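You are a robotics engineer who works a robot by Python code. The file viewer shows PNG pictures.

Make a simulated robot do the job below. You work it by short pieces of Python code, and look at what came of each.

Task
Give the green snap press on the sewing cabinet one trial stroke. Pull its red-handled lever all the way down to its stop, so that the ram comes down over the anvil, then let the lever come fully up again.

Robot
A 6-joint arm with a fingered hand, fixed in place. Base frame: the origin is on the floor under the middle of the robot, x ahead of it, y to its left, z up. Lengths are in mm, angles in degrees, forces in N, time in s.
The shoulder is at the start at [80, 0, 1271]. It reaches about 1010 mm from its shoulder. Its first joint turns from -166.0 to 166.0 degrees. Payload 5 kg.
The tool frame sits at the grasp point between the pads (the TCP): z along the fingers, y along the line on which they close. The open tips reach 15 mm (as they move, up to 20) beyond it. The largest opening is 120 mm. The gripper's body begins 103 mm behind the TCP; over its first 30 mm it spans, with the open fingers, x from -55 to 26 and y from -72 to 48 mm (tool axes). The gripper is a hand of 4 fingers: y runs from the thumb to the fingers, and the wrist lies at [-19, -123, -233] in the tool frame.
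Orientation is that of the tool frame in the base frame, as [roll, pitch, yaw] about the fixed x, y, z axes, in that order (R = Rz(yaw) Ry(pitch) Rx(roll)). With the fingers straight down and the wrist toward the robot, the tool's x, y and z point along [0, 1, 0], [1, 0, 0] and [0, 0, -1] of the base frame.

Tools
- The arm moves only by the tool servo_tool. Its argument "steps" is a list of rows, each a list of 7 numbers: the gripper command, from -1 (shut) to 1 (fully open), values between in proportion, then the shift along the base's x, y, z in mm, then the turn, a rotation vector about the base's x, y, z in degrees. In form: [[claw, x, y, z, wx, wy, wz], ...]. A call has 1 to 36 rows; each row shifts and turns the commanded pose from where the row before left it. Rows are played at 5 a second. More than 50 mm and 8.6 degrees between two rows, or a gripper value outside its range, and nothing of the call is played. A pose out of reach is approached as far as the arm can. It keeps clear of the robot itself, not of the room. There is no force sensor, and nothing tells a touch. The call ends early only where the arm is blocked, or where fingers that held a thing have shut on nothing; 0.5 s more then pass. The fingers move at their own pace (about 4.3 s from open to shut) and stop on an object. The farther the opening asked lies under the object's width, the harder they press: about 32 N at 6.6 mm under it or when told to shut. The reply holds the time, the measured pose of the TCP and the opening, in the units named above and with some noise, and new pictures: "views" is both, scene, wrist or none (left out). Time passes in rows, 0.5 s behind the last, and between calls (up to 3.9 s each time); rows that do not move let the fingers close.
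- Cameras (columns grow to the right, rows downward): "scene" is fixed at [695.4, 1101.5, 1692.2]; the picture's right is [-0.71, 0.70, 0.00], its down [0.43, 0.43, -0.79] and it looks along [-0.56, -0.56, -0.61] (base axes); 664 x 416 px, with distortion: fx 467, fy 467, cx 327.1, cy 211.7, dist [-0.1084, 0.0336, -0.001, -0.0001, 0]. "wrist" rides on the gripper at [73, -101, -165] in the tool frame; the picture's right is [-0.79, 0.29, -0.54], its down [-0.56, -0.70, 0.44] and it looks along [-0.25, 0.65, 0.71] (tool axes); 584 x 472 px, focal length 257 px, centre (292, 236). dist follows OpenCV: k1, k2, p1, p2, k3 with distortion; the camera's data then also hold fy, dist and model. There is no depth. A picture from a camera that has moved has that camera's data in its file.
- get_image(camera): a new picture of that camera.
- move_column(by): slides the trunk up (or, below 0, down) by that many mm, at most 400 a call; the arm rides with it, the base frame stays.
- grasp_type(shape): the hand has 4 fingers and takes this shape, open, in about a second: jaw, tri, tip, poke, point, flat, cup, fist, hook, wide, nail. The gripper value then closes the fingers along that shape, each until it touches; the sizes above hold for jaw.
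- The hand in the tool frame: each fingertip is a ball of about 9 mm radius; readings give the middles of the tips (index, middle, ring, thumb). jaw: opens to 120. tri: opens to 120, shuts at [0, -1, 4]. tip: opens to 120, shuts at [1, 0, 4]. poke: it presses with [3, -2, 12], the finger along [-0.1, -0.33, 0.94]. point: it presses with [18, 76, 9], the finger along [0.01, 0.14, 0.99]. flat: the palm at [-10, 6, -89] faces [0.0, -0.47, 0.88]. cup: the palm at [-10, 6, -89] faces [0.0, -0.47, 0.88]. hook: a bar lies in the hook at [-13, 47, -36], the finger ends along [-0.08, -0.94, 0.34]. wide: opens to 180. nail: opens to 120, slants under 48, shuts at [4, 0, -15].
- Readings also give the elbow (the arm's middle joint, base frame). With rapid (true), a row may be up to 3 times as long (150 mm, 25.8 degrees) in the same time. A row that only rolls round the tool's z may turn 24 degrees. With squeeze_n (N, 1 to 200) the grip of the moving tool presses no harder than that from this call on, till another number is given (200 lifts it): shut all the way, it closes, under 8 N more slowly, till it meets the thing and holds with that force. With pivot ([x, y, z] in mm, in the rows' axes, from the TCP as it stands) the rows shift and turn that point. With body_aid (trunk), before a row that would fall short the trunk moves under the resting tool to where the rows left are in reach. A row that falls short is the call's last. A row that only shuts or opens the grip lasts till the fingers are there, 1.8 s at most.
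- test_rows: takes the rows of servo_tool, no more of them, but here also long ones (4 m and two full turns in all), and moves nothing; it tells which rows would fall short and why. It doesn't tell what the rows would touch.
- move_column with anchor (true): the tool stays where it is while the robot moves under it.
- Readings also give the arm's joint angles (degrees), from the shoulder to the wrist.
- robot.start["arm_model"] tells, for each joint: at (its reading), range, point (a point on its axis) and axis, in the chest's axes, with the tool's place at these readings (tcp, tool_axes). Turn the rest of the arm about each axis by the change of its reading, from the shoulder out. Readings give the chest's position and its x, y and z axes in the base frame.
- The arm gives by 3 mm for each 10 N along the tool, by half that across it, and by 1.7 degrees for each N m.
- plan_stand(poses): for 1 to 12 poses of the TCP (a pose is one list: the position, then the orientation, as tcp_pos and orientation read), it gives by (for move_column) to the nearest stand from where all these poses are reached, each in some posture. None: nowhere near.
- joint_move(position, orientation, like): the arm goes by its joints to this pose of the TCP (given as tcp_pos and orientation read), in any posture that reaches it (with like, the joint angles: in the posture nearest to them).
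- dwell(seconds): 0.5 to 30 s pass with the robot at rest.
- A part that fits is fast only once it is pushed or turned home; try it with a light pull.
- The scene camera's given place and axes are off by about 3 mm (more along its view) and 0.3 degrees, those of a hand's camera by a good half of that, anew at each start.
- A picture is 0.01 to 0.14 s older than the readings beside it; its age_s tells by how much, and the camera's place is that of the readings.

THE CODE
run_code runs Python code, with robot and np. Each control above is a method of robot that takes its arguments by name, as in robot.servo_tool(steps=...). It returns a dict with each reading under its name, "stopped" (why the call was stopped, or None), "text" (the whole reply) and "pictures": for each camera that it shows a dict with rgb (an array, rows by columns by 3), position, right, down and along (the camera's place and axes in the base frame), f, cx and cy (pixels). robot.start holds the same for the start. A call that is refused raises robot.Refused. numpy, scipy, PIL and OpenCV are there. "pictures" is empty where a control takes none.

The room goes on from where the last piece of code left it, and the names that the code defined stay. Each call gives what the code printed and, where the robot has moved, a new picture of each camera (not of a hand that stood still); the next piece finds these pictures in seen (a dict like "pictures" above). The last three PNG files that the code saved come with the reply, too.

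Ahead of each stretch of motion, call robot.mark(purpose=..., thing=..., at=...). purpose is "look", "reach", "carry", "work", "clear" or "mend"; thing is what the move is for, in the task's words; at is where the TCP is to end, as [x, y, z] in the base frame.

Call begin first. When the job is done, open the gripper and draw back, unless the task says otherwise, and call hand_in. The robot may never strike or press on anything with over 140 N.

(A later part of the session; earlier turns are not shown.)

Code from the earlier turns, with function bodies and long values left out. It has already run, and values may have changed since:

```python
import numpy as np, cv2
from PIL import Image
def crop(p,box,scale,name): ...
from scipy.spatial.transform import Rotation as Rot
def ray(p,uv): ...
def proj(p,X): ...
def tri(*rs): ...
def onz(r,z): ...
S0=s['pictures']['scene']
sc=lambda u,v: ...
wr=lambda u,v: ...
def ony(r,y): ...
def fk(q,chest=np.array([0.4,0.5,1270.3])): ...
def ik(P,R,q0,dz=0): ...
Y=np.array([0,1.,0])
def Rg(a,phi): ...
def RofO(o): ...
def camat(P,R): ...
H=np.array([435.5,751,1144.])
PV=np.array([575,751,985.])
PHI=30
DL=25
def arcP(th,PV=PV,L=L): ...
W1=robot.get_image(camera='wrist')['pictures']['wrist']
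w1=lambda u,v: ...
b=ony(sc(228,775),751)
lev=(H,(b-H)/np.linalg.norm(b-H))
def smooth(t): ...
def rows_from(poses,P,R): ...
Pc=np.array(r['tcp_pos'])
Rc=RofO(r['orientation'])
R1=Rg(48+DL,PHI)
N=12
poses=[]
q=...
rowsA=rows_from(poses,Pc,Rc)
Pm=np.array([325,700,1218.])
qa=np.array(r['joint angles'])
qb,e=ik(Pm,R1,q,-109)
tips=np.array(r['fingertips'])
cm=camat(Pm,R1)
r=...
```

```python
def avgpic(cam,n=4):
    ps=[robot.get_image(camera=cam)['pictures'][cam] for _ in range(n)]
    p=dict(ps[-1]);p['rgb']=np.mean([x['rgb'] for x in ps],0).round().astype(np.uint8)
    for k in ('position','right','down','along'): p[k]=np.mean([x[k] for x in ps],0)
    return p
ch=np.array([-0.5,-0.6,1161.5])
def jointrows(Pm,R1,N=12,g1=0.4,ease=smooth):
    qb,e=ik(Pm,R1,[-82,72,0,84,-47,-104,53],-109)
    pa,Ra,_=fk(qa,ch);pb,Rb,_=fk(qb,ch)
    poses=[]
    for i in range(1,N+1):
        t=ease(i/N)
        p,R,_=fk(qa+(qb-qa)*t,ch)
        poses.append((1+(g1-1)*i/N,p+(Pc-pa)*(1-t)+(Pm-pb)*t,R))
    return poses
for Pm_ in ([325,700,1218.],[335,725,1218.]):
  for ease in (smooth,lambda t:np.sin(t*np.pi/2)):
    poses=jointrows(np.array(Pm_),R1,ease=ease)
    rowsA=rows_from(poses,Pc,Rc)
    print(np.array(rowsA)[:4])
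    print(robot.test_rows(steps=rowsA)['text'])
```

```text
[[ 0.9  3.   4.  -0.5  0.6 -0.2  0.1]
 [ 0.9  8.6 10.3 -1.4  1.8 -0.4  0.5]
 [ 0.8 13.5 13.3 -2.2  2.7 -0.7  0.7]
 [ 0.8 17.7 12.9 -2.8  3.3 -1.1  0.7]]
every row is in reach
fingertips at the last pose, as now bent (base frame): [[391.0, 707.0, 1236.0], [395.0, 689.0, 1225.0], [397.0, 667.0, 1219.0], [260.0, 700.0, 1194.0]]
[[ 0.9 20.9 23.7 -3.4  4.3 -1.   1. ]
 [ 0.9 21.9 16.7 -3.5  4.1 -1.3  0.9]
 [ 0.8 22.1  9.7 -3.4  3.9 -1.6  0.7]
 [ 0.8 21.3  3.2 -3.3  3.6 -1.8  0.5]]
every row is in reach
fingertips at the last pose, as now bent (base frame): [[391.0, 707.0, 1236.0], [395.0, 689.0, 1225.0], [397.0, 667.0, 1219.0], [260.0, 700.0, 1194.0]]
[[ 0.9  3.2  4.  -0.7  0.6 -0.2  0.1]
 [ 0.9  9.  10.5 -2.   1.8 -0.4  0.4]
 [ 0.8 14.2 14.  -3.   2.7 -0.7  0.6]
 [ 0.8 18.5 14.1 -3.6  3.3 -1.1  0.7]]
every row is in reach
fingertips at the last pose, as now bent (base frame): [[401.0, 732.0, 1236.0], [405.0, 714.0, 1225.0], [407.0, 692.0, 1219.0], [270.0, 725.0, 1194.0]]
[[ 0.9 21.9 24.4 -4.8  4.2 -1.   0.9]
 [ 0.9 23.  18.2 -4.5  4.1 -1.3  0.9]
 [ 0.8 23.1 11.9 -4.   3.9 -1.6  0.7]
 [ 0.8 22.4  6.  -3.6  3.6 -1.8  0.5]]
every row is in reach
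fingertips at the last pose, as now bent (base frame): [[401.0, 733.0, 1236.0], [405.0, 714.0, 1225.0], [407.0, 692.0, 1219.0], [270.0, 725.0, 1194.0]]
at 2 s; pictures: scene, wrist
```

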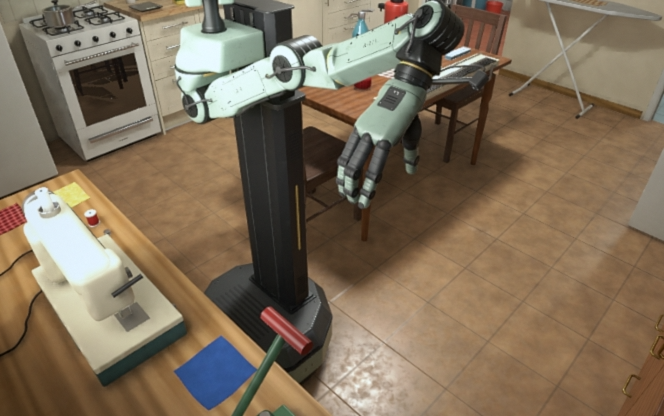

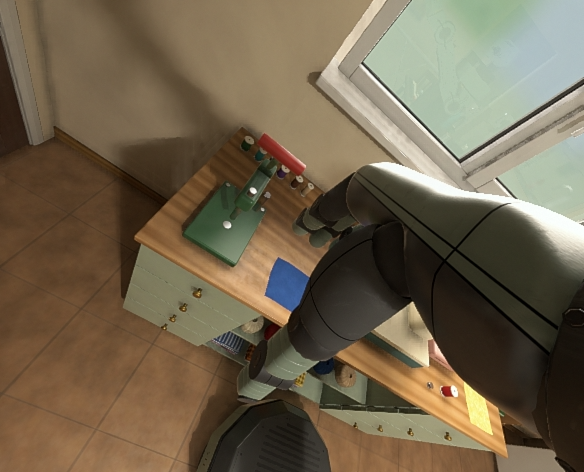

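```python
Pm=np.array([335,728,1218.])
poses=jointrows(Pm,R1,N=14,g1=0.4)
rowsA=rows_from(poses,Pc,Rc)
t=robot.test_rows(steps=rowsA)['text'];print(t)
assert t.startswith('every row')
robot.mark(purpose="reach",thing="red-handled lever of the snap press",at=[437,748,1140])
r=robot.servo_tool(steps=rowsA)
print(r['text'])
Pcmd,Rcmd=poses[-1][1:]
W2=avgpic('wrist',3)
crop(W2,(205,230,335,390),7,'a.png')
```

```text
every row is in reach
fingertips at the last pose, as now bent (base frame): [[401.0, 735.0, 1236.0], [405.0, 717.0, 1225.0], [407.0, 695.0, 1219.0], [270.0, 728.0, 1194.0]]
clock: 5.2
tcp_pos: [335.7, 726.9, 1216.1]
orientation: [160.3, -28.6, 99.7]
width: 82.0
shape: jaw
fingertips: [[8.1, 51.0, 4.7], [-14.6, 51.3, 5.1], [-35.5, 51.4, -0.3], [0.3, -51.8, 3.3]]
joint angles: [-82.1, 73.7, 0.0, 77.5, -46.9, -100.5, 56.7]
elbow: [135.5, 399.3, 1086.2]
joints allow a turn about the tool's z of: [50.0, -170.0]
trunk travel left (down, up): [-440.0, 400.0]
chest position: [0.9, -0.5, 1160.7]
chest axes: [[1.0, 0.0, -0.0001], [0.0, 1.0, -0.0003], [0.0001, 0.0003, 1.0]]
at 5 s; pictures: scene, wrist, a.png
```

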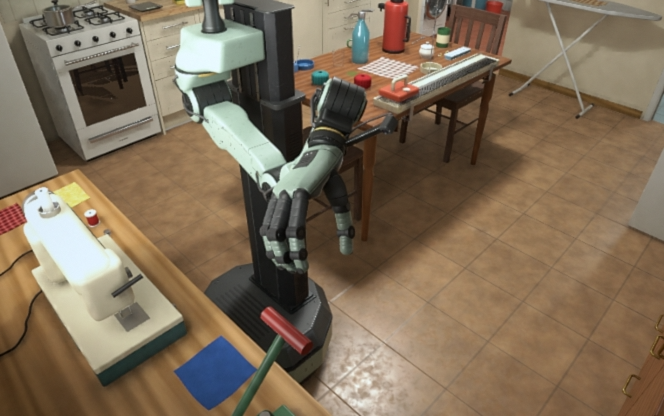

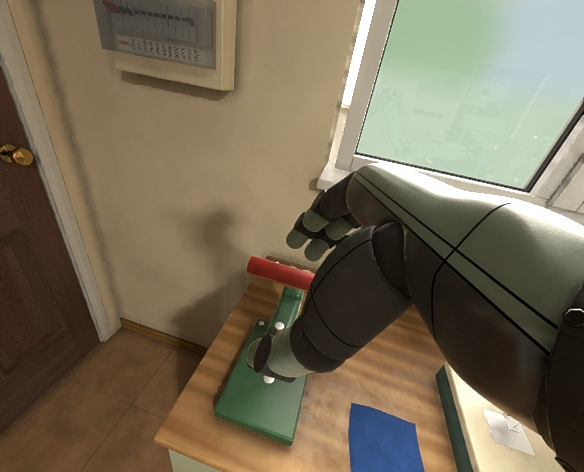

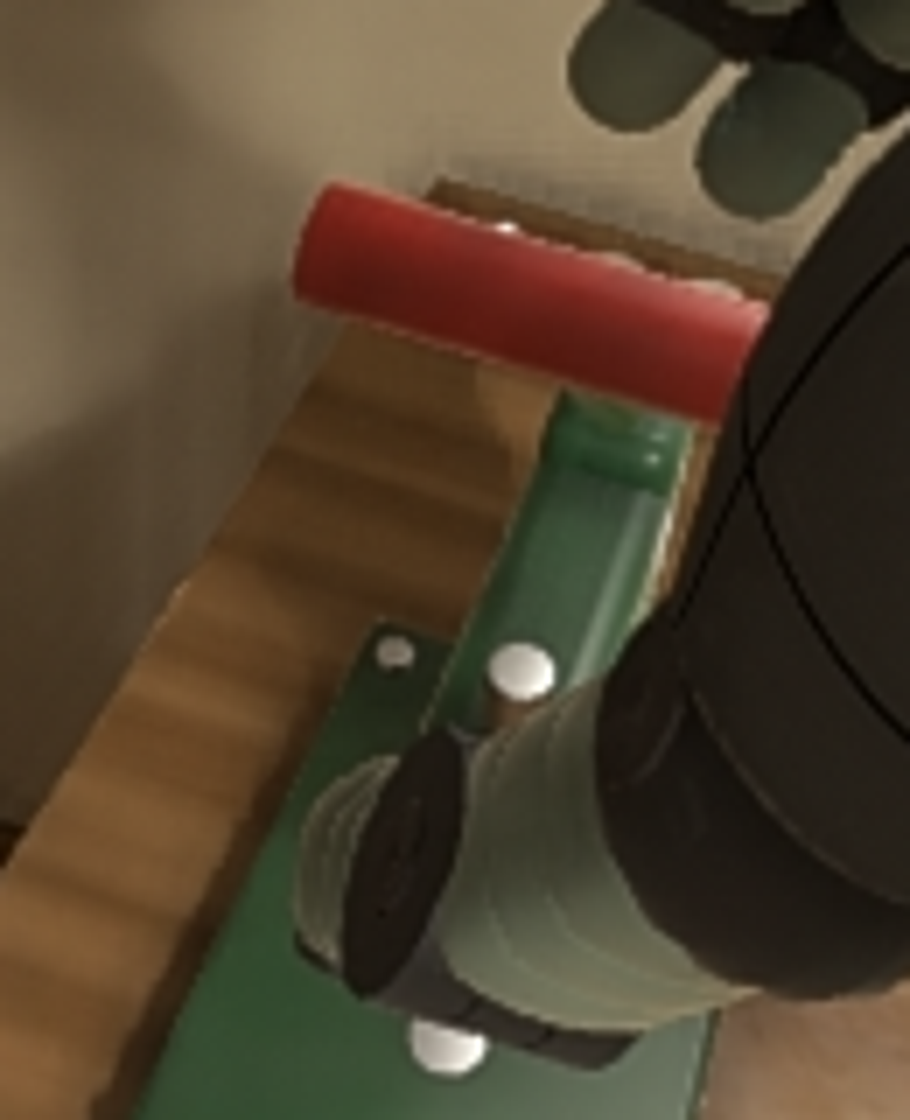

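```python
w2=lambda u,v:ray(W2,(u/7+205-.5,v/7+230-.5))
print('h+y',tri(sc(645,372),wr(460,225),w1(562,147),w2(318,243)))
print('ram top',tri(sc(388,778),wr(452,443),w1(498,565),w2(522,672)))
print('ram top w',tri(wr(452,443),w1(498,565),w2(522,672)))
print('anvil',tri(wr(329,608),w1(290,838),w2(448,1042)))
print('bolt',tri(wr(338,381),w1(296,517),w2(395,652)))
print('root',tri(lev,w2(612,425)))
def dline(r,P,a):
    o,d=r;n=np.cross(d,a);n/=np.linalg.norm(n);return (P-o)@n
Hh=np.array([436,751,1145.])
for nm,rs in dict(w2=(w2(520,237),w2(490,358)),w1=(w1(750,232),w1(695,312)),sc=(sc(545,225),sc(490,305))).items():
    print(nm,[round(dline(x,Hh,Y),1) for x in rs])
S2=avgpic('scene',3)
im=cv2.resize(S2['rgb'][150:416,220:400],None,fx=4,fy=4,interpolation=cv2.INTER_CUBIC)
T=np.array(r['tcp_pos'])+np.array(r['fingertips'])@RofO(r['orientation']).T
for u,v in proj(S2,np.vstack([T,Hh+45*Y,Hh-45*Y])): cv2.circle(im,(int((u-220+.5)*4),int((v-150+.5)*4)),4,(255,255,0),-1)
Image.fromarray(im).save('a.png')
crop(W2,(270,270,320,320),18,'b.png')
crop(W1,(245,145,295,195),18,'c.png')
```

```text
h+y (array([ 435.6,  796. , 1145.6]), [1.8, 1.3, 1.5, 0.6])
ram top (array([496.1, 751.9, 975.6]), [1.3, 1.2, 1.6, 0.9])
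ram top w (array([489.4, 751.4, 983.5]), [1.1, 0.6, 1.0])
anvil (array([487.5, 751.1, 819. ]), [0.6, 0.2, 0.7])
bolt (array([613.5, 815.8, 819.7]), [1.2, 0.5, 1.6])
root (array([ 562.3,  750.6, 1005.4]), [0.6, 0.6])
w2 [np.float64(-11.9), np.float64(10.5)]
w1 [np.float64(-12.1), np.float64(8.4)]
sc [np.float64(11.5), np.float64(-11.5)]
at 5 s; pictures: a.png, b.png, c.png
```

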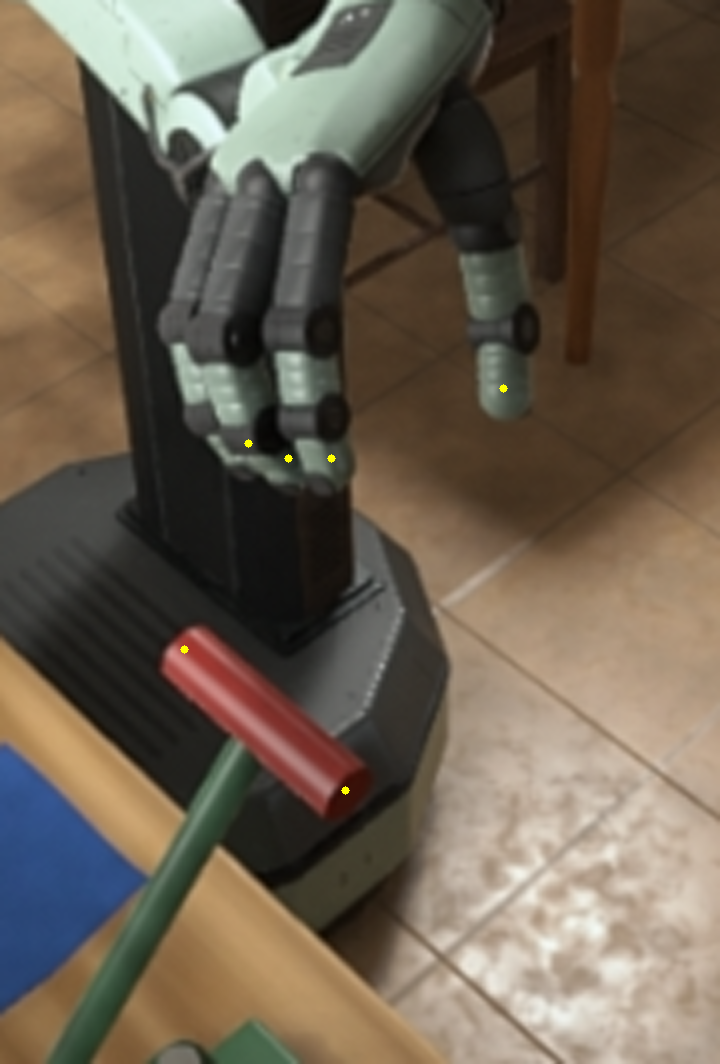

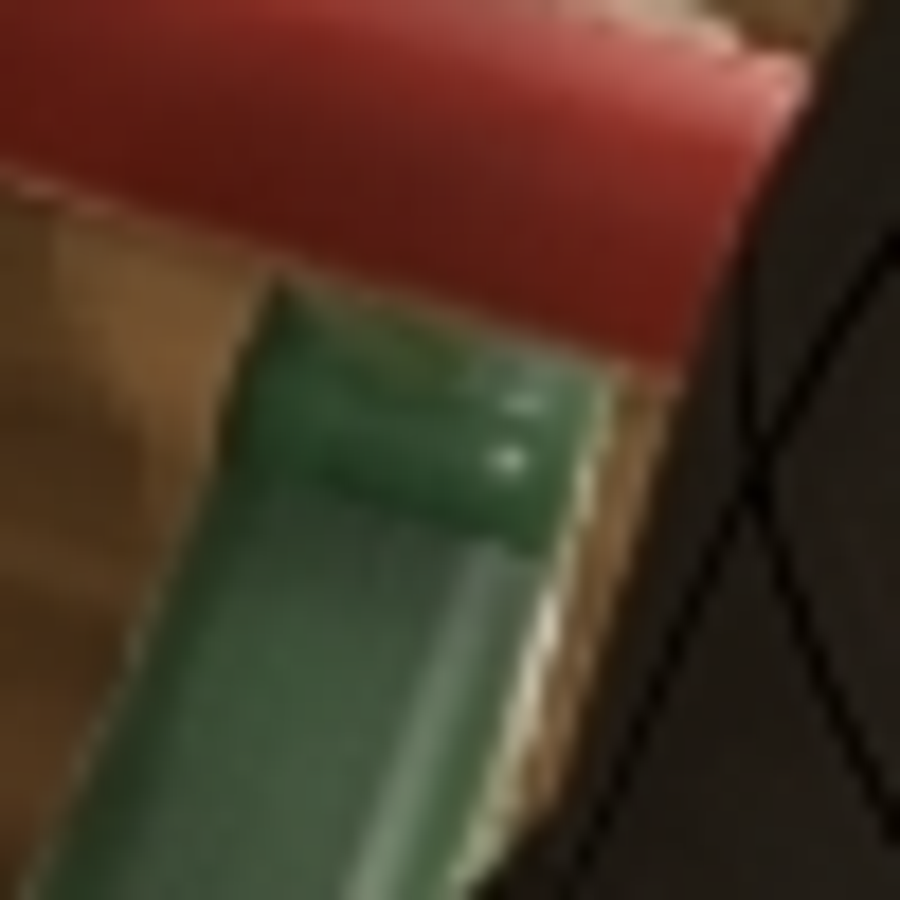

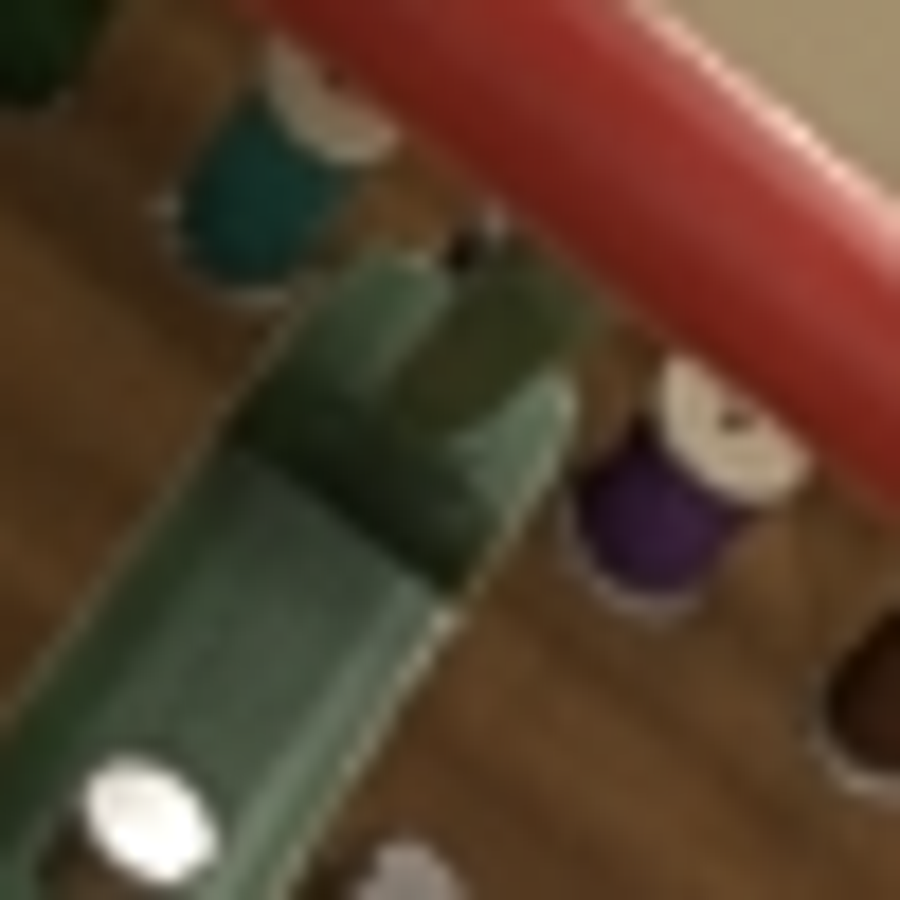

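```python
A0=48+DL
yt=Rg(A0,0)[:,1];zt=Rg(A0,0)[:,2]
Pg=np.array([436,747,1145.5])-1.0*zt
Pk=Pg-8*yt-62*zt
N=12;poses=[]
for i in range(1,N+1):
    t=smooth(i/N)
    poses.append((0.4-0.5*max(0,(i-6)/(N-6)),(1-t)**2*Pcmd+2*t*(1-t)*Pk+t*t*Pg,R1))
poses+=[(-1,Pg,R1),(-1,Pg,R1)]
rowsB=rows_from(poses,Pcmd,Rcmd)
PV=np.array([570,751,995.])
def swing(P,R,d,PV):
    Q=Rot.from_rotvec([0,-d,0],degrees=True).as_matrix()
    return PV+Q@(P-PV),Q@R
test=rows_from(poses+[(-1,)+swing(Pg,R1,d,PV) for d in range(5,71,5)],Pcmd,Rcmd)
t=robot.test_rows(steps=test)['text'];print(t)
assert robot.test_rows(steps=test[:-2])['text'].startswith('every row')
robot.mark(purpose="reach",thing="red-handled lever of the snap press",at=[float(x) for x in Pg])
r=robot.servo_tool(steps=rowsB)
print(r['text'])
Pcmd,Rcmd=Pg,R1
print(Pg,Rot.from_matrix(R1).as_euler('xyz',degrees=True))
W3=avgpic('wrist',2);S3=avgpic('scene',2)
crop(W3,(190,210,370,440),4,'a.png')
crop(S3,(210,246,370,416),6,'b.png')
```

```text
every row is in reach
fingertips at the last pose, as now bent (base frame): [[386.0, 755.0, 970.0], [397.0, 736.0, 969.0], [403.0, 715.0, 970.0], [383.0, 747.0, 867.0]]
clock: 10.3
tcp_pos: [437.1, 743.0, 1142.9]
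orientation: [160.1, -28.4, 99.1]
width: 15.1
shape: jaw
fingertips: [[8.6, 16.4, 5.0], [-13.8, 13.4, 4.5], [-34.4, 9.8, -0.2], [0.4, -19.9, 2.8]]
joint angles: [-73.6, 69.1, 0.0, 71.5, -40.0, -89.7, 60.5]
elbow: [190.8, 377.8, 1053.6]
joints allow a turn about the tool's z of: [40.0, -150.0]
trunk travel left (down, up): [-440.0, 400.0]
chest position: [0.8, -1.0, 1160.6]
chest axes: [[1.0, -0.0002, 0.0], [0.0002, 1.0, 0.0003], [0.0, -0.0003, 1.0]]
[ 435.7  747.  1146.5] [160.6 -28.6  99.6]
at 10 s; pictures: scene, wrist, a.png, b.png
```

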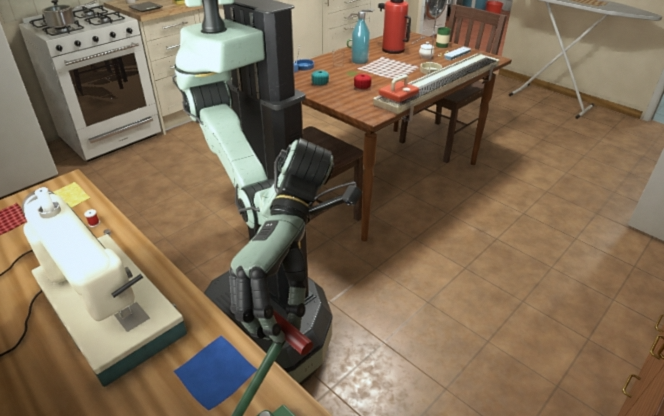

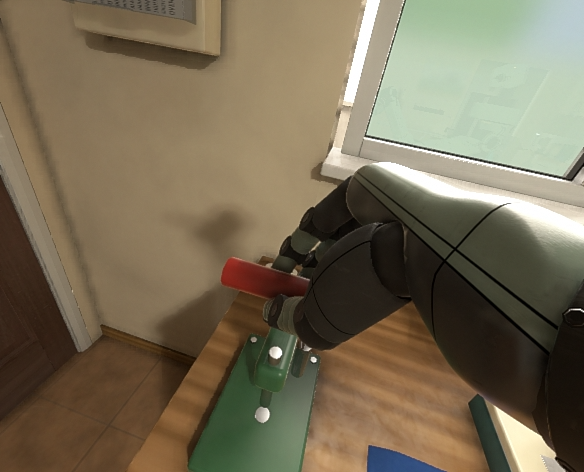

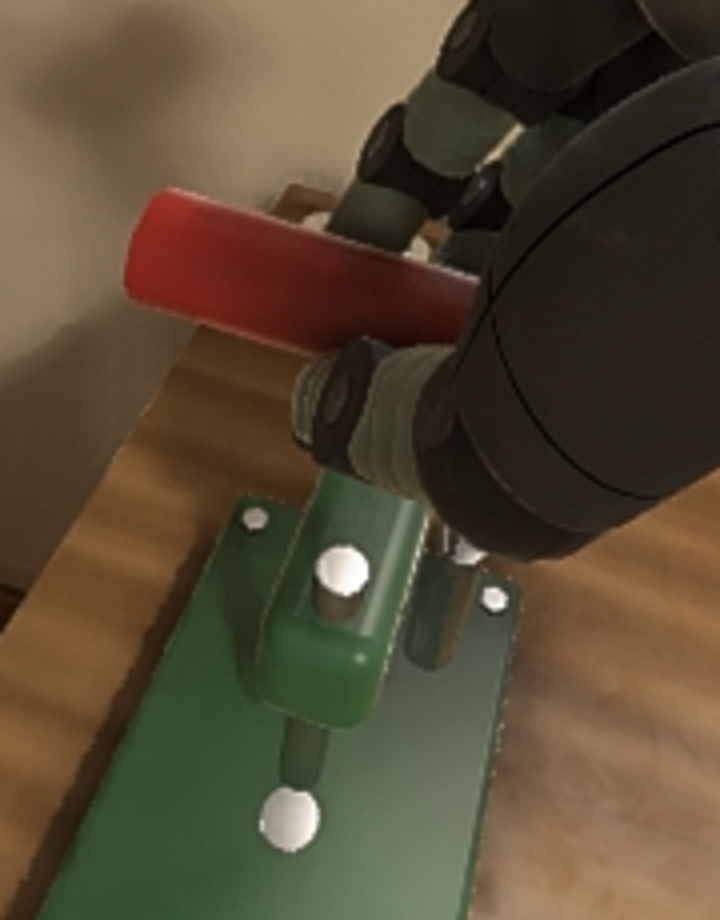

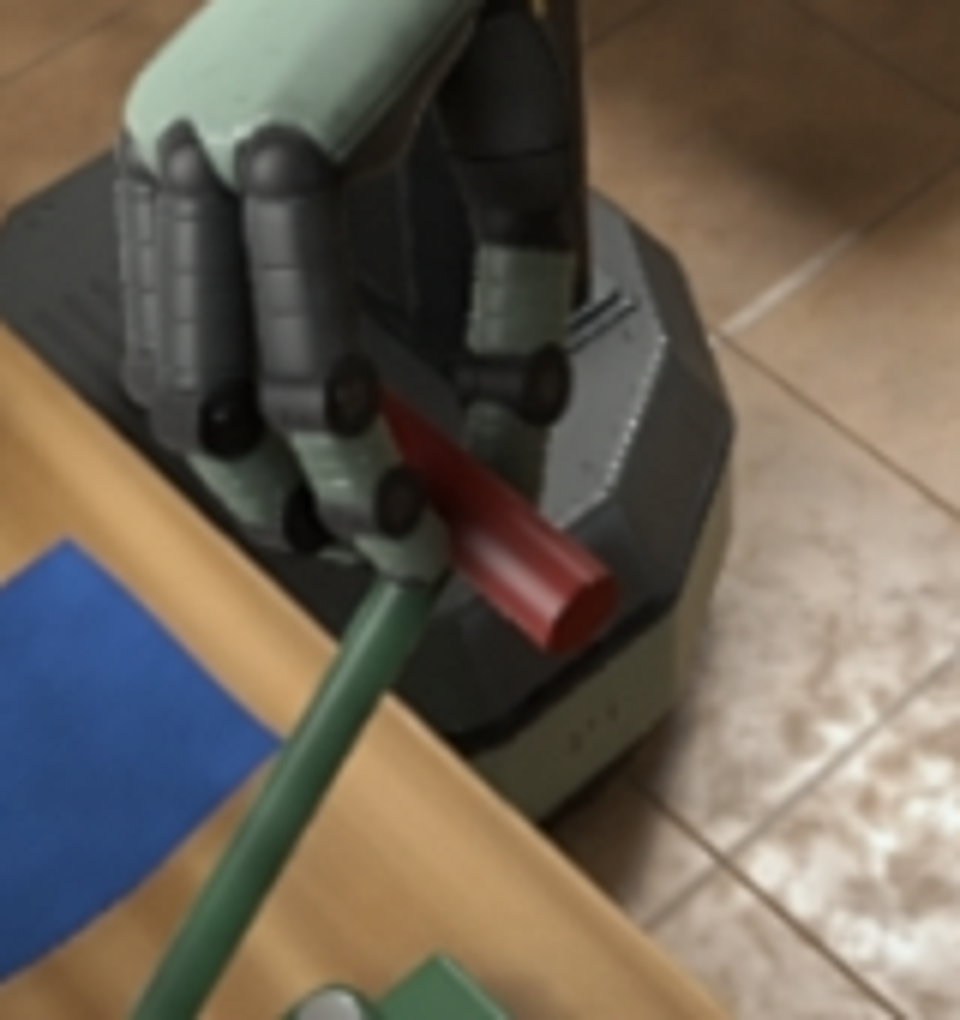

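```python
log=[dict(d=0,r=r,W=W3,S=S3,P=Pcmd,R=Rcmd)]
def go_swing(d,N,g=-1,shift=np.zeros(3),ease=smooth,purpose='work'):
    global Pcmd,Rcmd,r
    poses=[]
    for i in range(1,N+1):
        t=ease(i/N);P,R=swing(Pcmd,Rcmd,d*t,PV);poses.append((g,P+shift*t,R))
    rows=rows_from(poses,Pcmd,Rcmd)
    robot.mark(purpose=purpose,thing="red-handled lever of the snap press",at=[float(x) for x in poses[-1][1]])
    r=robot.servo_tool(steps=rows)
    Pcmd,Rcmd=poses[-1][1:]
    print(r['text']);print('stopped',r['stopped'])
    e=np.array(r['tcp_pos'])-Pcmd
    er=(Pcmd-PV)*[1,0,1];er/=np.linalg.norm(er);et=np.array([er[2],0,-er[0]])
    print('cmd',Pcmd,'give: radial %.1f, tangent(up) %.1f, y %.1f'%(e@er,e@et,e[1]),'rot',Rot.from_matrix(RofO(r['orientation'])@Rcmd.T).as_rotvec(degrees=True))
    log.append(dict(d=log[-1]['d']+d,r=r,W=avgpic('wrist',3),S=avgpic('scene',2),P=Pcmd,R=Rcmd))
    crop(log[-1]['W'],(190,222,370,472),4,'a.png')
    crop(log[-1]['S'],(220,266,400,416),6,'b.png')
go_swing(25,10)
```

```text
clock: 12.8
tcp_pos: [390.2, 742.8, 1075.2]
orientation: [134.0, -22.1, 110.4]
width: 14.2
shape: jaw
fingertips: [[9.5, 18.6, 4.9], [-13.8, 13.4, 4.5], [-34.4, 9.8, -0.2], [1.7, -18.5, 1.7]]
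joint angles: [-81.9, 51.1, 0.0, 81.2, -63.3, -72.2, 64.0]
elbow: [129.3, 338.8, 937.2]
joints allow a turn about the tool's z of: [90.0, -210.0]
trunk travel left (down, up): [-440.0, 400.0]
chest position: [0.9, 0.9, 1161.7]
chest axes: [[1.0, -0.0002, -0.001], [0.0002, 1.0, 0.0007], [0.001, -0.0007, 1.0]]
stopped None
cmd [ 384.3  747.  1075.5] give: radial -5.6, tangent(up) 2.1, y -4.2 rot [ 0.2  0.2 -0.7]
at 13 s; pictures: scene, wrist, a.png, b.png
```

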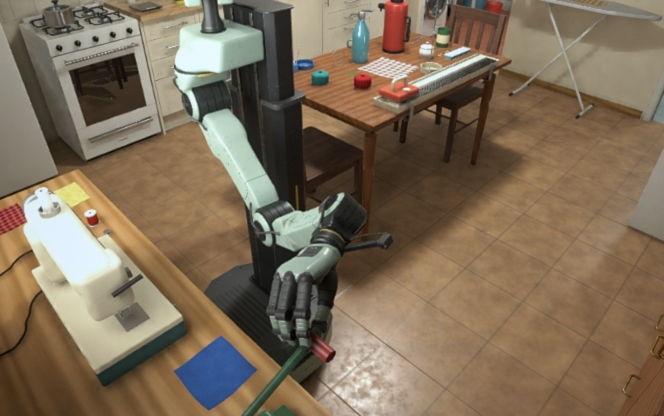

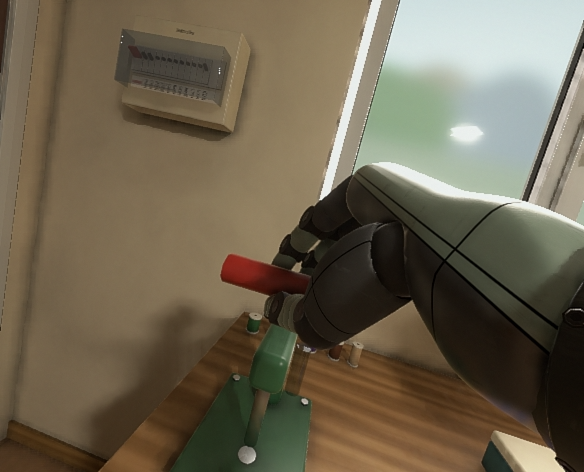

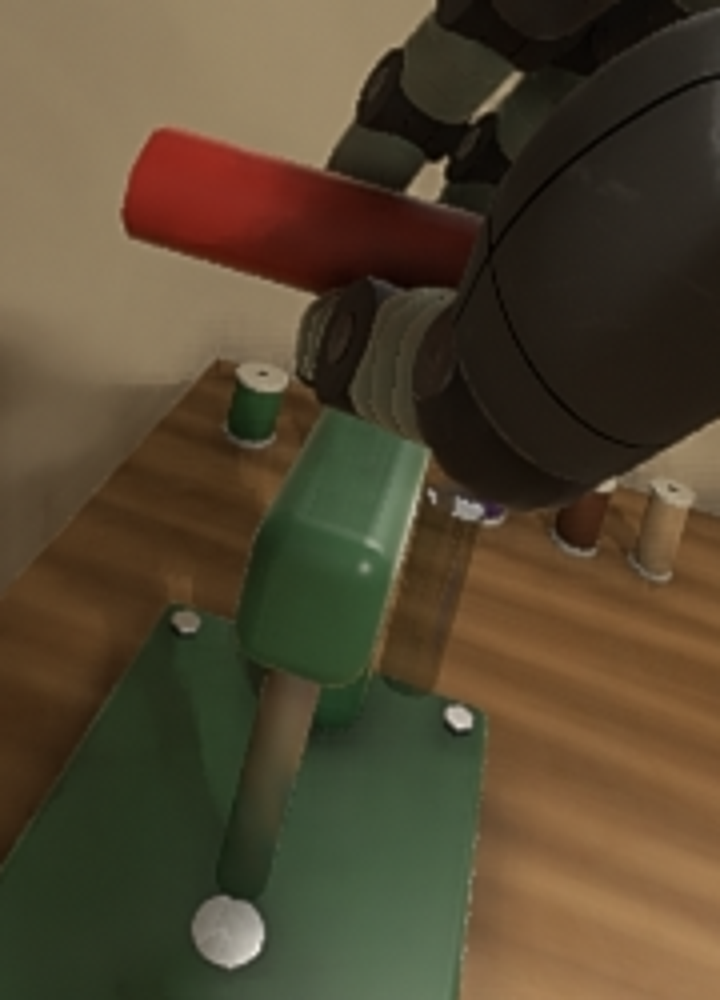

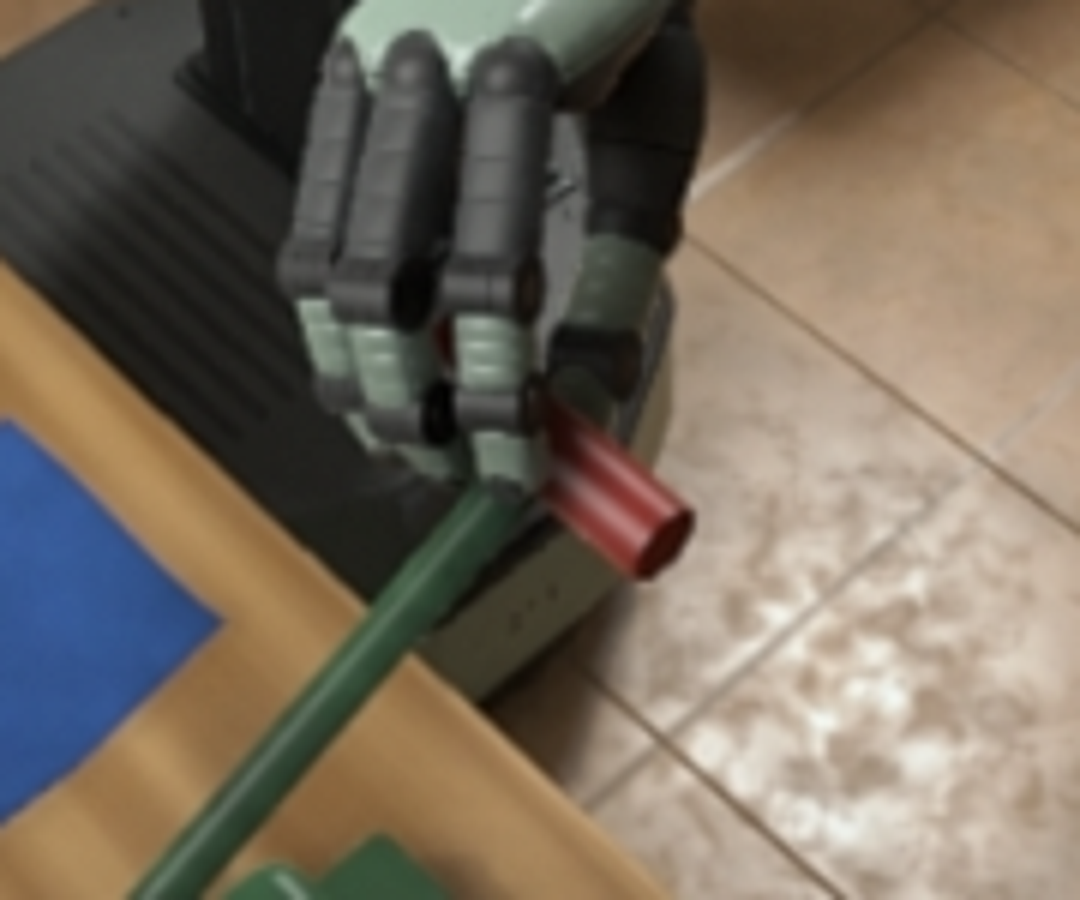

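```python
from scipy.ndimage import map_coordinates
def leverline(S,p0,p1,n=14):
    img=S['rgb'].astype(float);gr=(img[...,1]-img[...,0])/(img.sum(2)+30)
    p0,p1=np.array(p0,float),np.array(p1,float);d=(p1-p0)/np.linalg.norm(p1-p0);nn=np.array([-d[1],d[0]])
    ks=np.arange(-9,9.01,.1);pts=[]
    for t in np.linspace(0,1,n):
        c=p0+(p1-p0)*t;xy=c+ks[:,None]*nn
        v=map_coordinates(gr,[xy[:,1],xy[:,0]],order=1)
        m=ks[v>0.01]
        if len(m): pts.append(ony(ray(S,c+nn*(m.min()+m.max())/2),751))
    pts=np.array(pts);c=pts.mean(0);dd=np.linalg.svd(pts-c)[2][0];dd*=np.sign(dd[0])
    print('angle %.1f'%np.degrees(np.arctan2(-dd[2],dd[0])),c,'res',np.abs(np.cross(pts-c,dd)).max().round(2))
    return c,dd
l0=leverline(S2,(277,343),(240,410))
l1=leverline(log[1]['S'],(220+470/6,266+535/6),(220+200/6,266+860/6))
print('pivot',tri(l0,l1))
print('handle end',ony(sc(645,372),796),ony(ray(log[1]['S'],(220+667/6-.5,266+545/6-.5)),796))
w3=lambda u,v:ray(W3,(u/4+190-.5,v/4+210-.5))
w4=lambda u,v:ray(log[1]['W'],(u/4+190-.5,v/4+222-.5))
print('anvil',tri(wr(329,608),w1(290,838),w2(448,1042),w3(290,818),w4(228,931)))
print('bolt',tri(wr(338,381),w1(296,517),w2(395,652),w3(255,517),w4(185,621)))
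print('bolt2',tri(wr(530,513),w1(572,715),w3(494,598),w4(458,717)))
def onx(r,x):
    o,d=r;return o+d*(x-o[0])/d[0]
print('ram low front edge',onx(w3(298,790),486),onx(w4(238,898),486))
crop(log[1]['W'],(220,372,320,472),9,'a.png')
```

```text
angle 46.5 [ 493.2  751.  1082.8] res 5.77
angle 30.0 [ 464.4  751.  1037.3] res 5.95
pivot (array([623.3, 751. , 945.6]), [0.0, 0.0])
handle end [ 433.8  796.  1142. ] [ 386.1  796.  1073.2]
anvil (array([494.6, 751.6, 809.1]), [1.7, 1.0, 1.1, 2.1, 0.5])
bolt (array([619.8, 816.9, 813.2]), [2.1, 1.0, 0.9, 2.0, 0.4])
bolt2 (array([619. , 687.6, 813.4]), [1.9, 0.6, 1.8, 0.4])
ram low front edge [486.  750.4 856.1] [486.  750.5 831.7]
at 13 s; pictures: a.png
```

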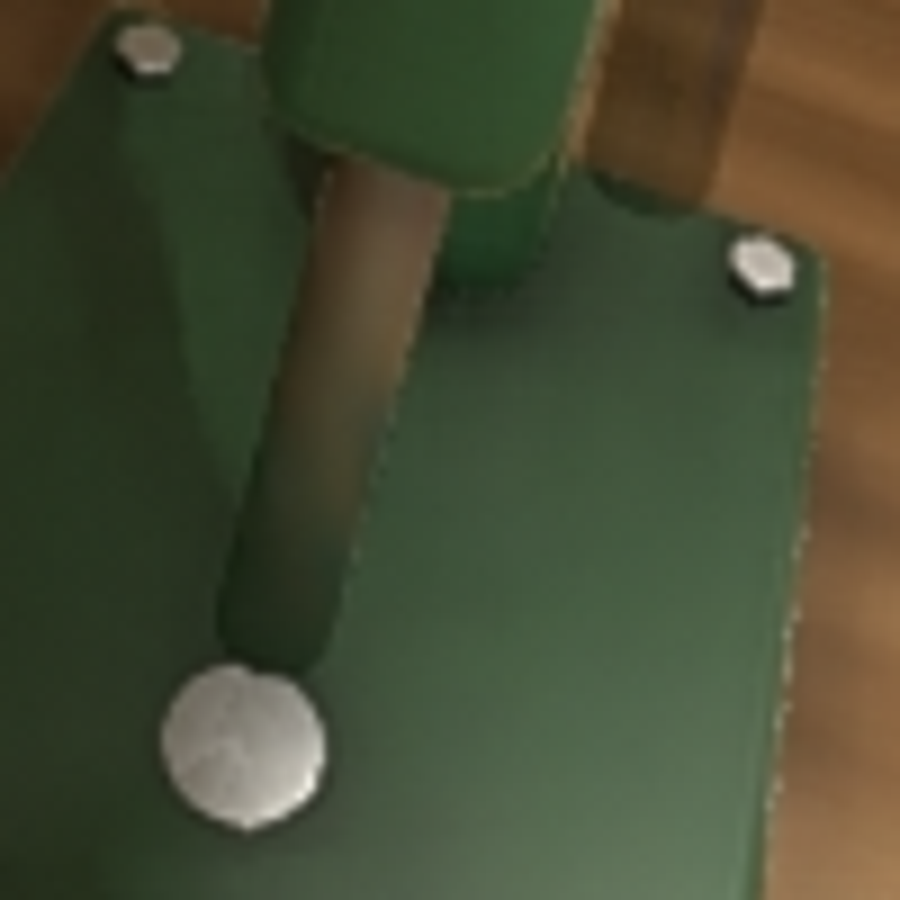

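```python
def leverline(S,p0,p1,n=30,show=None):
    img=S['rgb'].astype(float);gr=(img[...,1]-np.maximum(img[...,0],img[...,2]))/(img.sum(2)+30)
    p0,p1=np.array(p0,float),np.array(p1,float);d=(p1-p0)/np.linalg.norm(p1-p0);nn=np.array([-d[1],d[0]])
    ks=np.arange(-9,9.01,.1);pts=[];ws=[];es=[]
    for t in np.linspace(0,1,n):
        c=p0+(p1-p0)*t;xy=c+ks[:,None]*nn
        v=map_coordinates(gr,[xy[:,1],xy[:,0]],order=1,mode='nearest')
        col=np.stack([map_coordinates(img[...,k],[xy[:,1],xy[:,0]],order=3,mode='nearest') for k in range(3)],1)
        g=np.linalg.norm(np.gradient(col,axis=0),axis=1)
        m=ks[v>0.01]
        if not len(m): continue
        e=[]
        for k0,sg in ((m.min(),-1),(m.max(),1)):
            sel=(np.abs(ks-k0-0.3*sg)<1.2);e.append(ks[sel][np.argmax(g[sel])])
        es+= [c+nn*e[0],c+nn*e[1]]
        pts.append(ony(ray(S,c+nn*np.mean(e)),751));ws.append(e[1]-e[0])
    pts=np.array(pts);keep=np.ones(len(pts),bool)
    for _ in range(4):
        c=pts[keep].mean(0);dd=np.linalg.svd(pts[keep]-c)[2][0];dd*=np.sign(dd[0])
        res=np.cross(pts-c,dd)[:,1];keep=np.abs(res)<max(.3,2*res[keep].std())
    print('angle %.1f'%np.degrees(np.arctan2(-dd[2],dd[0])),c,'res',res,'w',np.array(ws))
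    if show:
        im=cv2.resize(S['rgb'][316:416,220:360],None,fx=7,fy=7,interpolation=cv2.INTER_CUBIC)
        for u,v in es: cv2.circle(im,(int((u-220+.5)*7),int((v-316+.5)*7)),2,(255,255,0),-1)
        Image.fromarray(im).save(show)
    return c,dd
l0=leverline(S2,(277,343),(240,410),show='a.png')
l1=leverline(log[1]['S'],(220+470/6,266+535/6),(220+200/6,266+860/6),show='b.png')
print('pivot',tri(l0,l1))
```

```text
angle 46.8 [ 496.6  751.  1076.6] res [ 1.8  0.6  0.5  1.   0.4 -1.  -0.5 -0.2 -0.1  0.   0.1 -0.3  0.   1.1
  2.4 -0.5 -0.6 -0.3 -0.3 -0.2 -0.   0.3  0.3 -0.   0.1 -0.2 -0.2  0.1
  0.5  0.5] w [12.  12.6 14.2 12.6 12.6 11.5 10.5 10.2 10.1  9.9 10.  10.   9.9 10.9
 11.5  9.5  9.7  9.6  9.7  9.6  9.8  9.9 10.   9.8  9.8  9.6  9.7  9.6
  9.9  9.6]
angle 25.0 [ 463.2  751.  1038.5] res [-0.5  0.7  2.8 -0.5 -1.7 -0.4  0.7  4.8  1.3 -0.7 -0.2 -0.3 -0.4 -0.1
 -0.3 -0.1 -0.2  0.1  0.5  0.3  0.  -0.2  0.   0.1 -0.1  0.1 -0.1 -8.
 -7.8 -8. ] w [10.8 10.5 11.9 14.5 13.6 13.8 13.5 13.1  9.5  9.2  9.3  9.3  9.3  9.3
  9.4  9.4  9.4  9.4  9.5  9.4  9.3  9.4  9.4  9.3  9.6  9.6  9.3 14.
 14.2 14.1]
pivot (array([586.4, 751. , 981. ]), [0.0, 0.0])
at 13 s; pictures: a.png, b.png
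```

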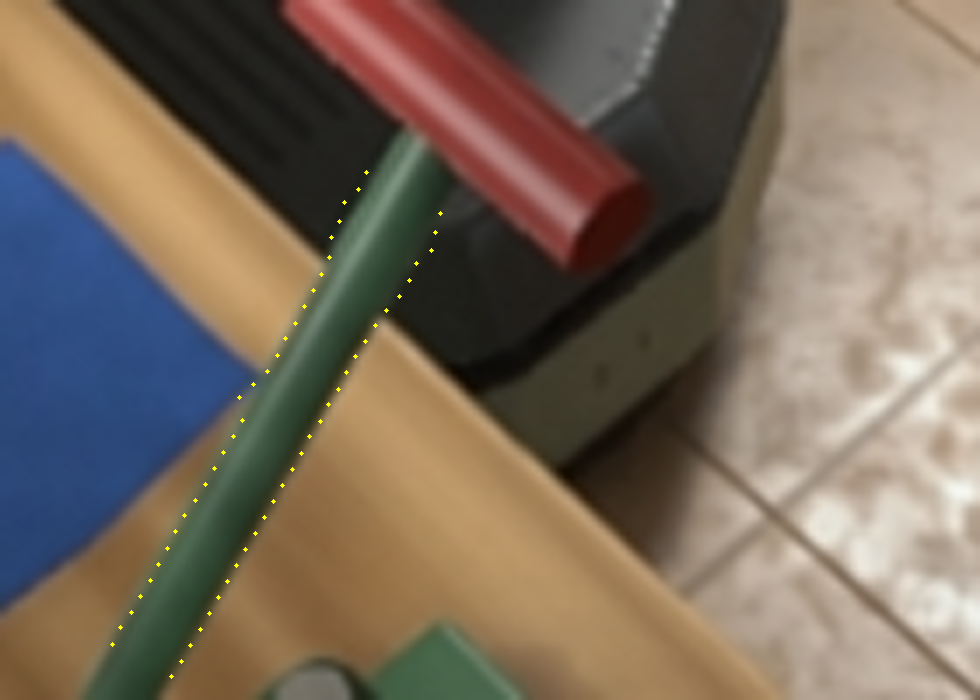

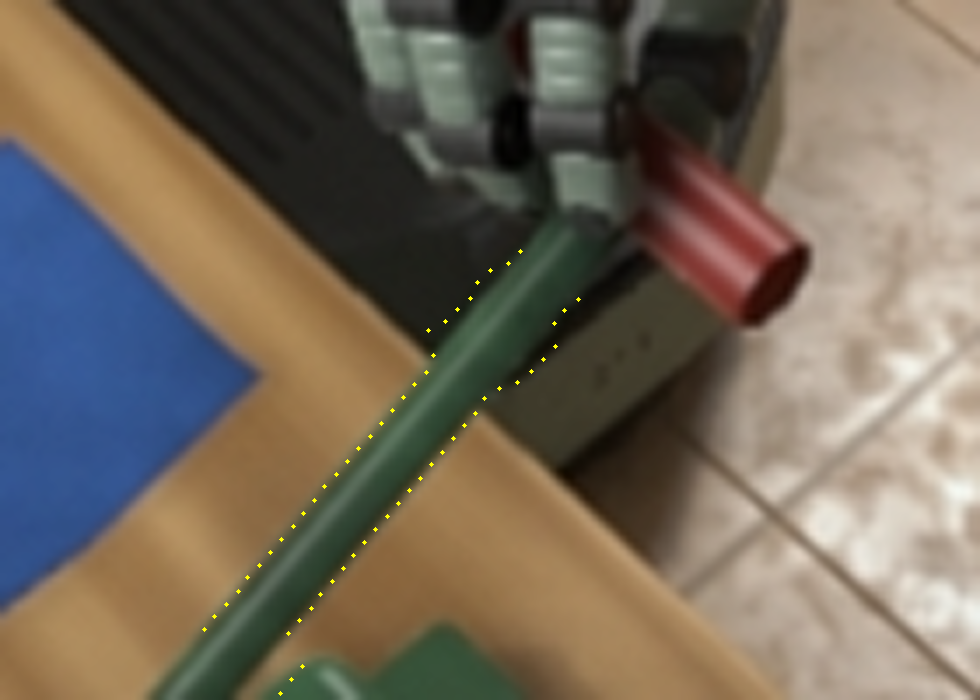

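```python
PV=np.array([588,751,984.5])
go_swing(12,7,shift=np.array([1.5,-1,-0.3]))
crop(log[-1]['W'],(210,352,330,472),8,'c.png')
```

```text
clock: 14.8
tcp_pos: [373.4, 742.7, 1033.5]
orientation: [121.9, -17.6, 114.5]
width: 13.7
shape: jaw
fingertips: [[4.1, 18.2, 4.8], [-13.8, 13.4, 4.5], [-34.4, 9.8, -0.2], [0.0, -16.5, 2.3]]
joint angles: [-83.9, 43.7, 0.0, 79.0, -77.8, -63.1, 73.3]
elbow: [114.5, 307.5, 896.4]
joints allow a turn about the tool's z of: [100.0, -230.0]
trunk travel left (down, up): [-440.0, 400.0]
chest position: [0.4, -1.1, 1161.4]
chest axes: [[1.0, -0.0001, -0.0002], [0.0001, 1.0, 0.0007], [0.0002, -0.0007, 1.0]]
stopped None
cmd [ 371.3  746.  1030.9] give: radial -1.5, tangent(up) 3.0, y -3.3 rot [ 0.6 -0.  -0.6]
at 15 s; pictures: scene, wrist, a.png, b.png, c.png
```

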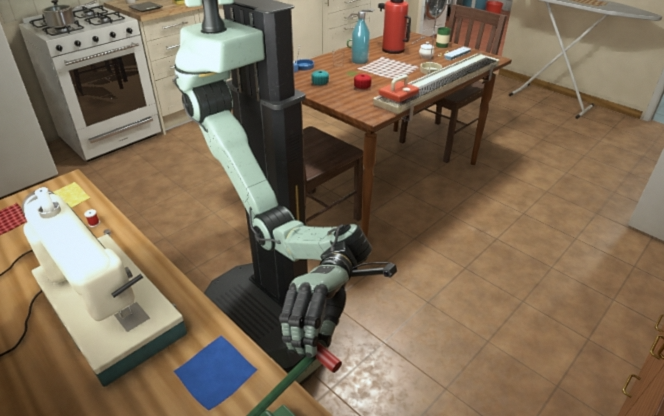

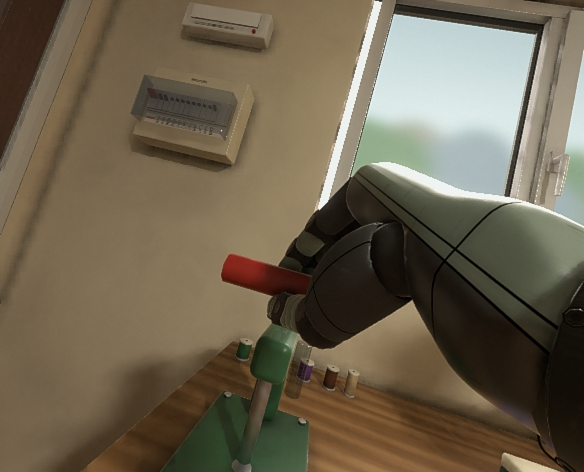

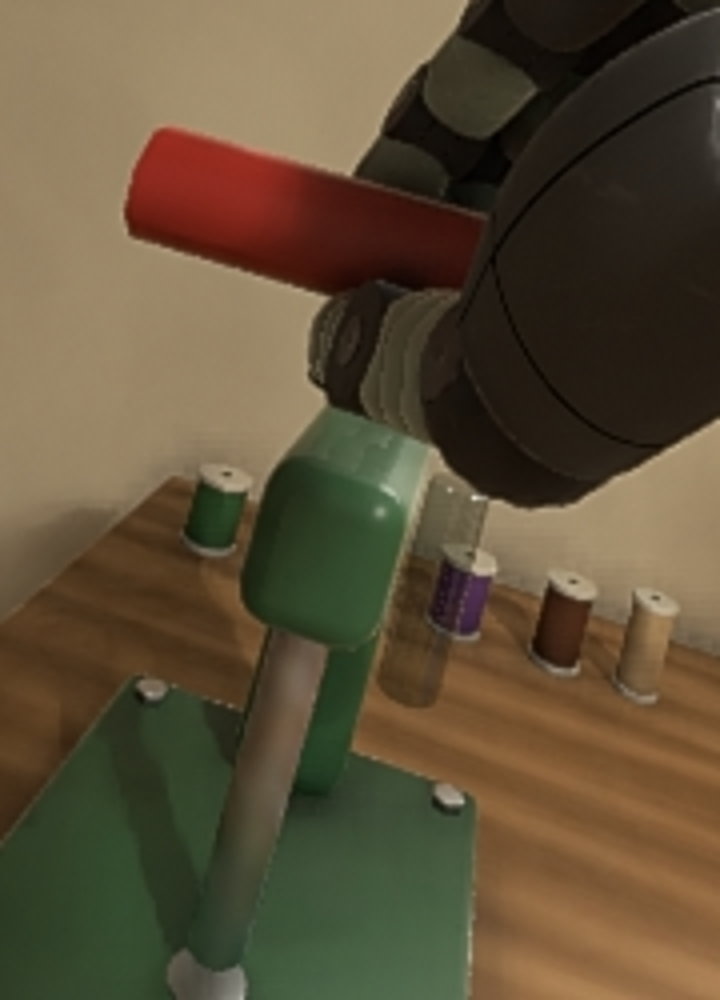

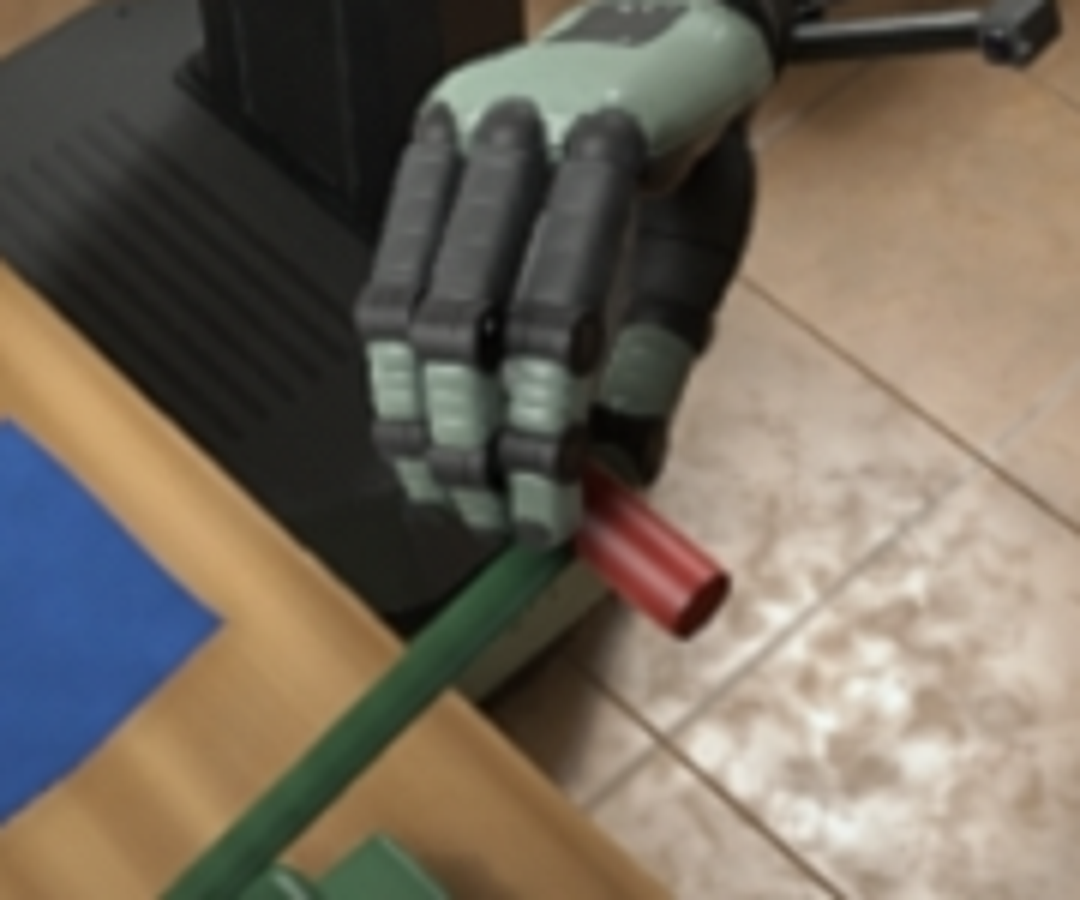

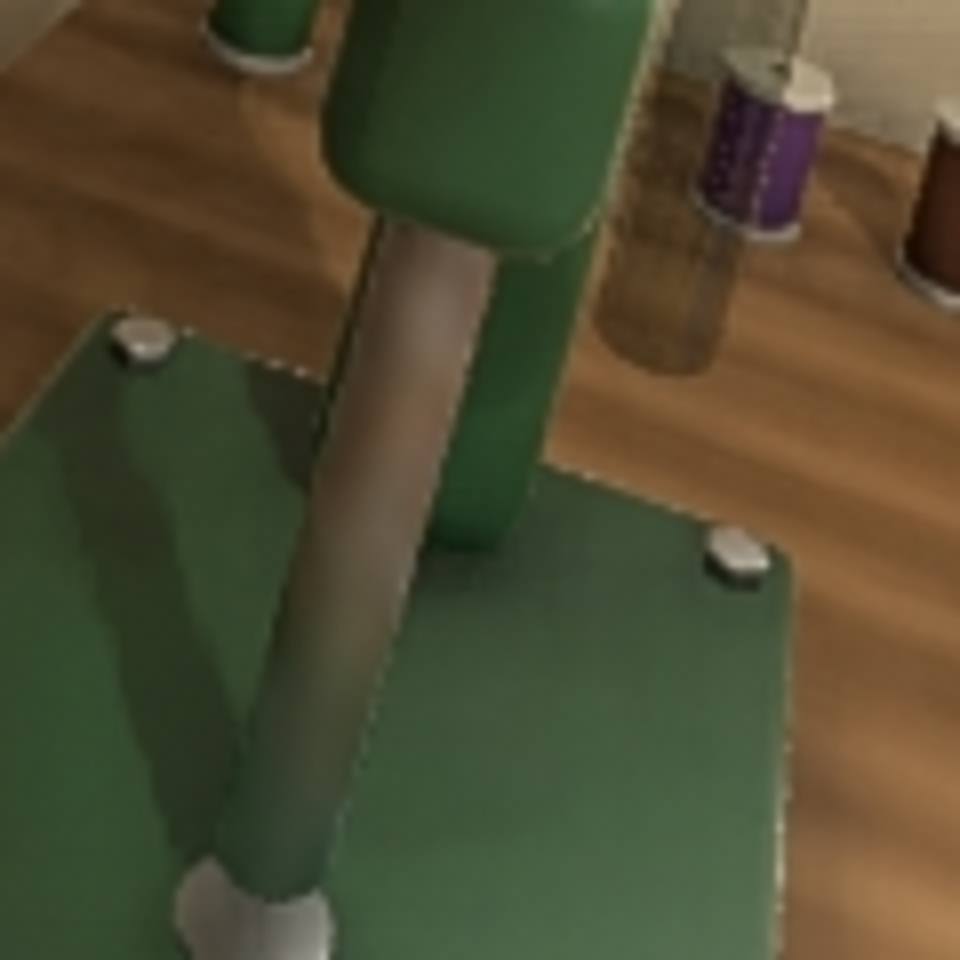

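```python
def handle_angle(S):
    # fit the lever angle to the red silhouette of the handle's free end in the scene picture
    img=S['rgb'].astype(float);red=(img[...,0]-img[...,1]*1.0-np.abs(img[...,1]-img[...,2])*1.2)/(img.sum(2)+30)
    red=np.clip((red-0.03)/0.1,0,1)
    best=[]
    an=np.linspace(0,2*np.pi,40,endpoint=False)
    big=cv2.resize(red[300:416,260:380],None,fx=8,fy=8,interpolation=cv2.INTER_LINEAR)
    ths=np.arange(-5,50,.1)
    for th in ths:
        c=np.array([586.4,751,981])+221*np.array([-np.cos(np.radians(th)),0,np.sin(np.radians(th))])
        ring=np.stack([11.3*np.cos(an),0*an,11.3*np.sin(an)],1)
        uv=proj(S,np.vstack([c+ring+45*Y,c+ring+28*Y]))
        m=np.zeros(big.shape,np.uint8)
        cv2.fillConvexPoly(m,cv2.convexHull((((uv-[260,300]+.5)*8-.5)*16).astype(np.int32)),1,shift=4)
        o=cv2.dilate(m,np.ones((25,25),np.uint8))-m
        best.append(big[m>0].mean()-big[o>0].mean())
    return round(float(ths[np.argmax(best)]),1)
print('angles',handle_angle(S0),handle_angle(S2),[handle_angle(x['S']) for x in log])
w5=lambda u,v:ray(log[2]['W'],(u/8+210-.5,v/8+352-.5))
print('ram low',onx(w5(268,902),486),'anvil',onx(w5(253,922),494.6))
print('handle end',ony(ray(log[2]['S'],(220+704/6-.5,266+603/6-.5)),796))
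```

```text
angles 45.6 45.9 [45.9, 25.4, 12.8]
ram low [486.  750.2 819.1] anvil [494.6 752.1 809.4]
handle end [ 371.5  796.  1031.7]
at 15 s; pictures: none, as the robot has not moved
```

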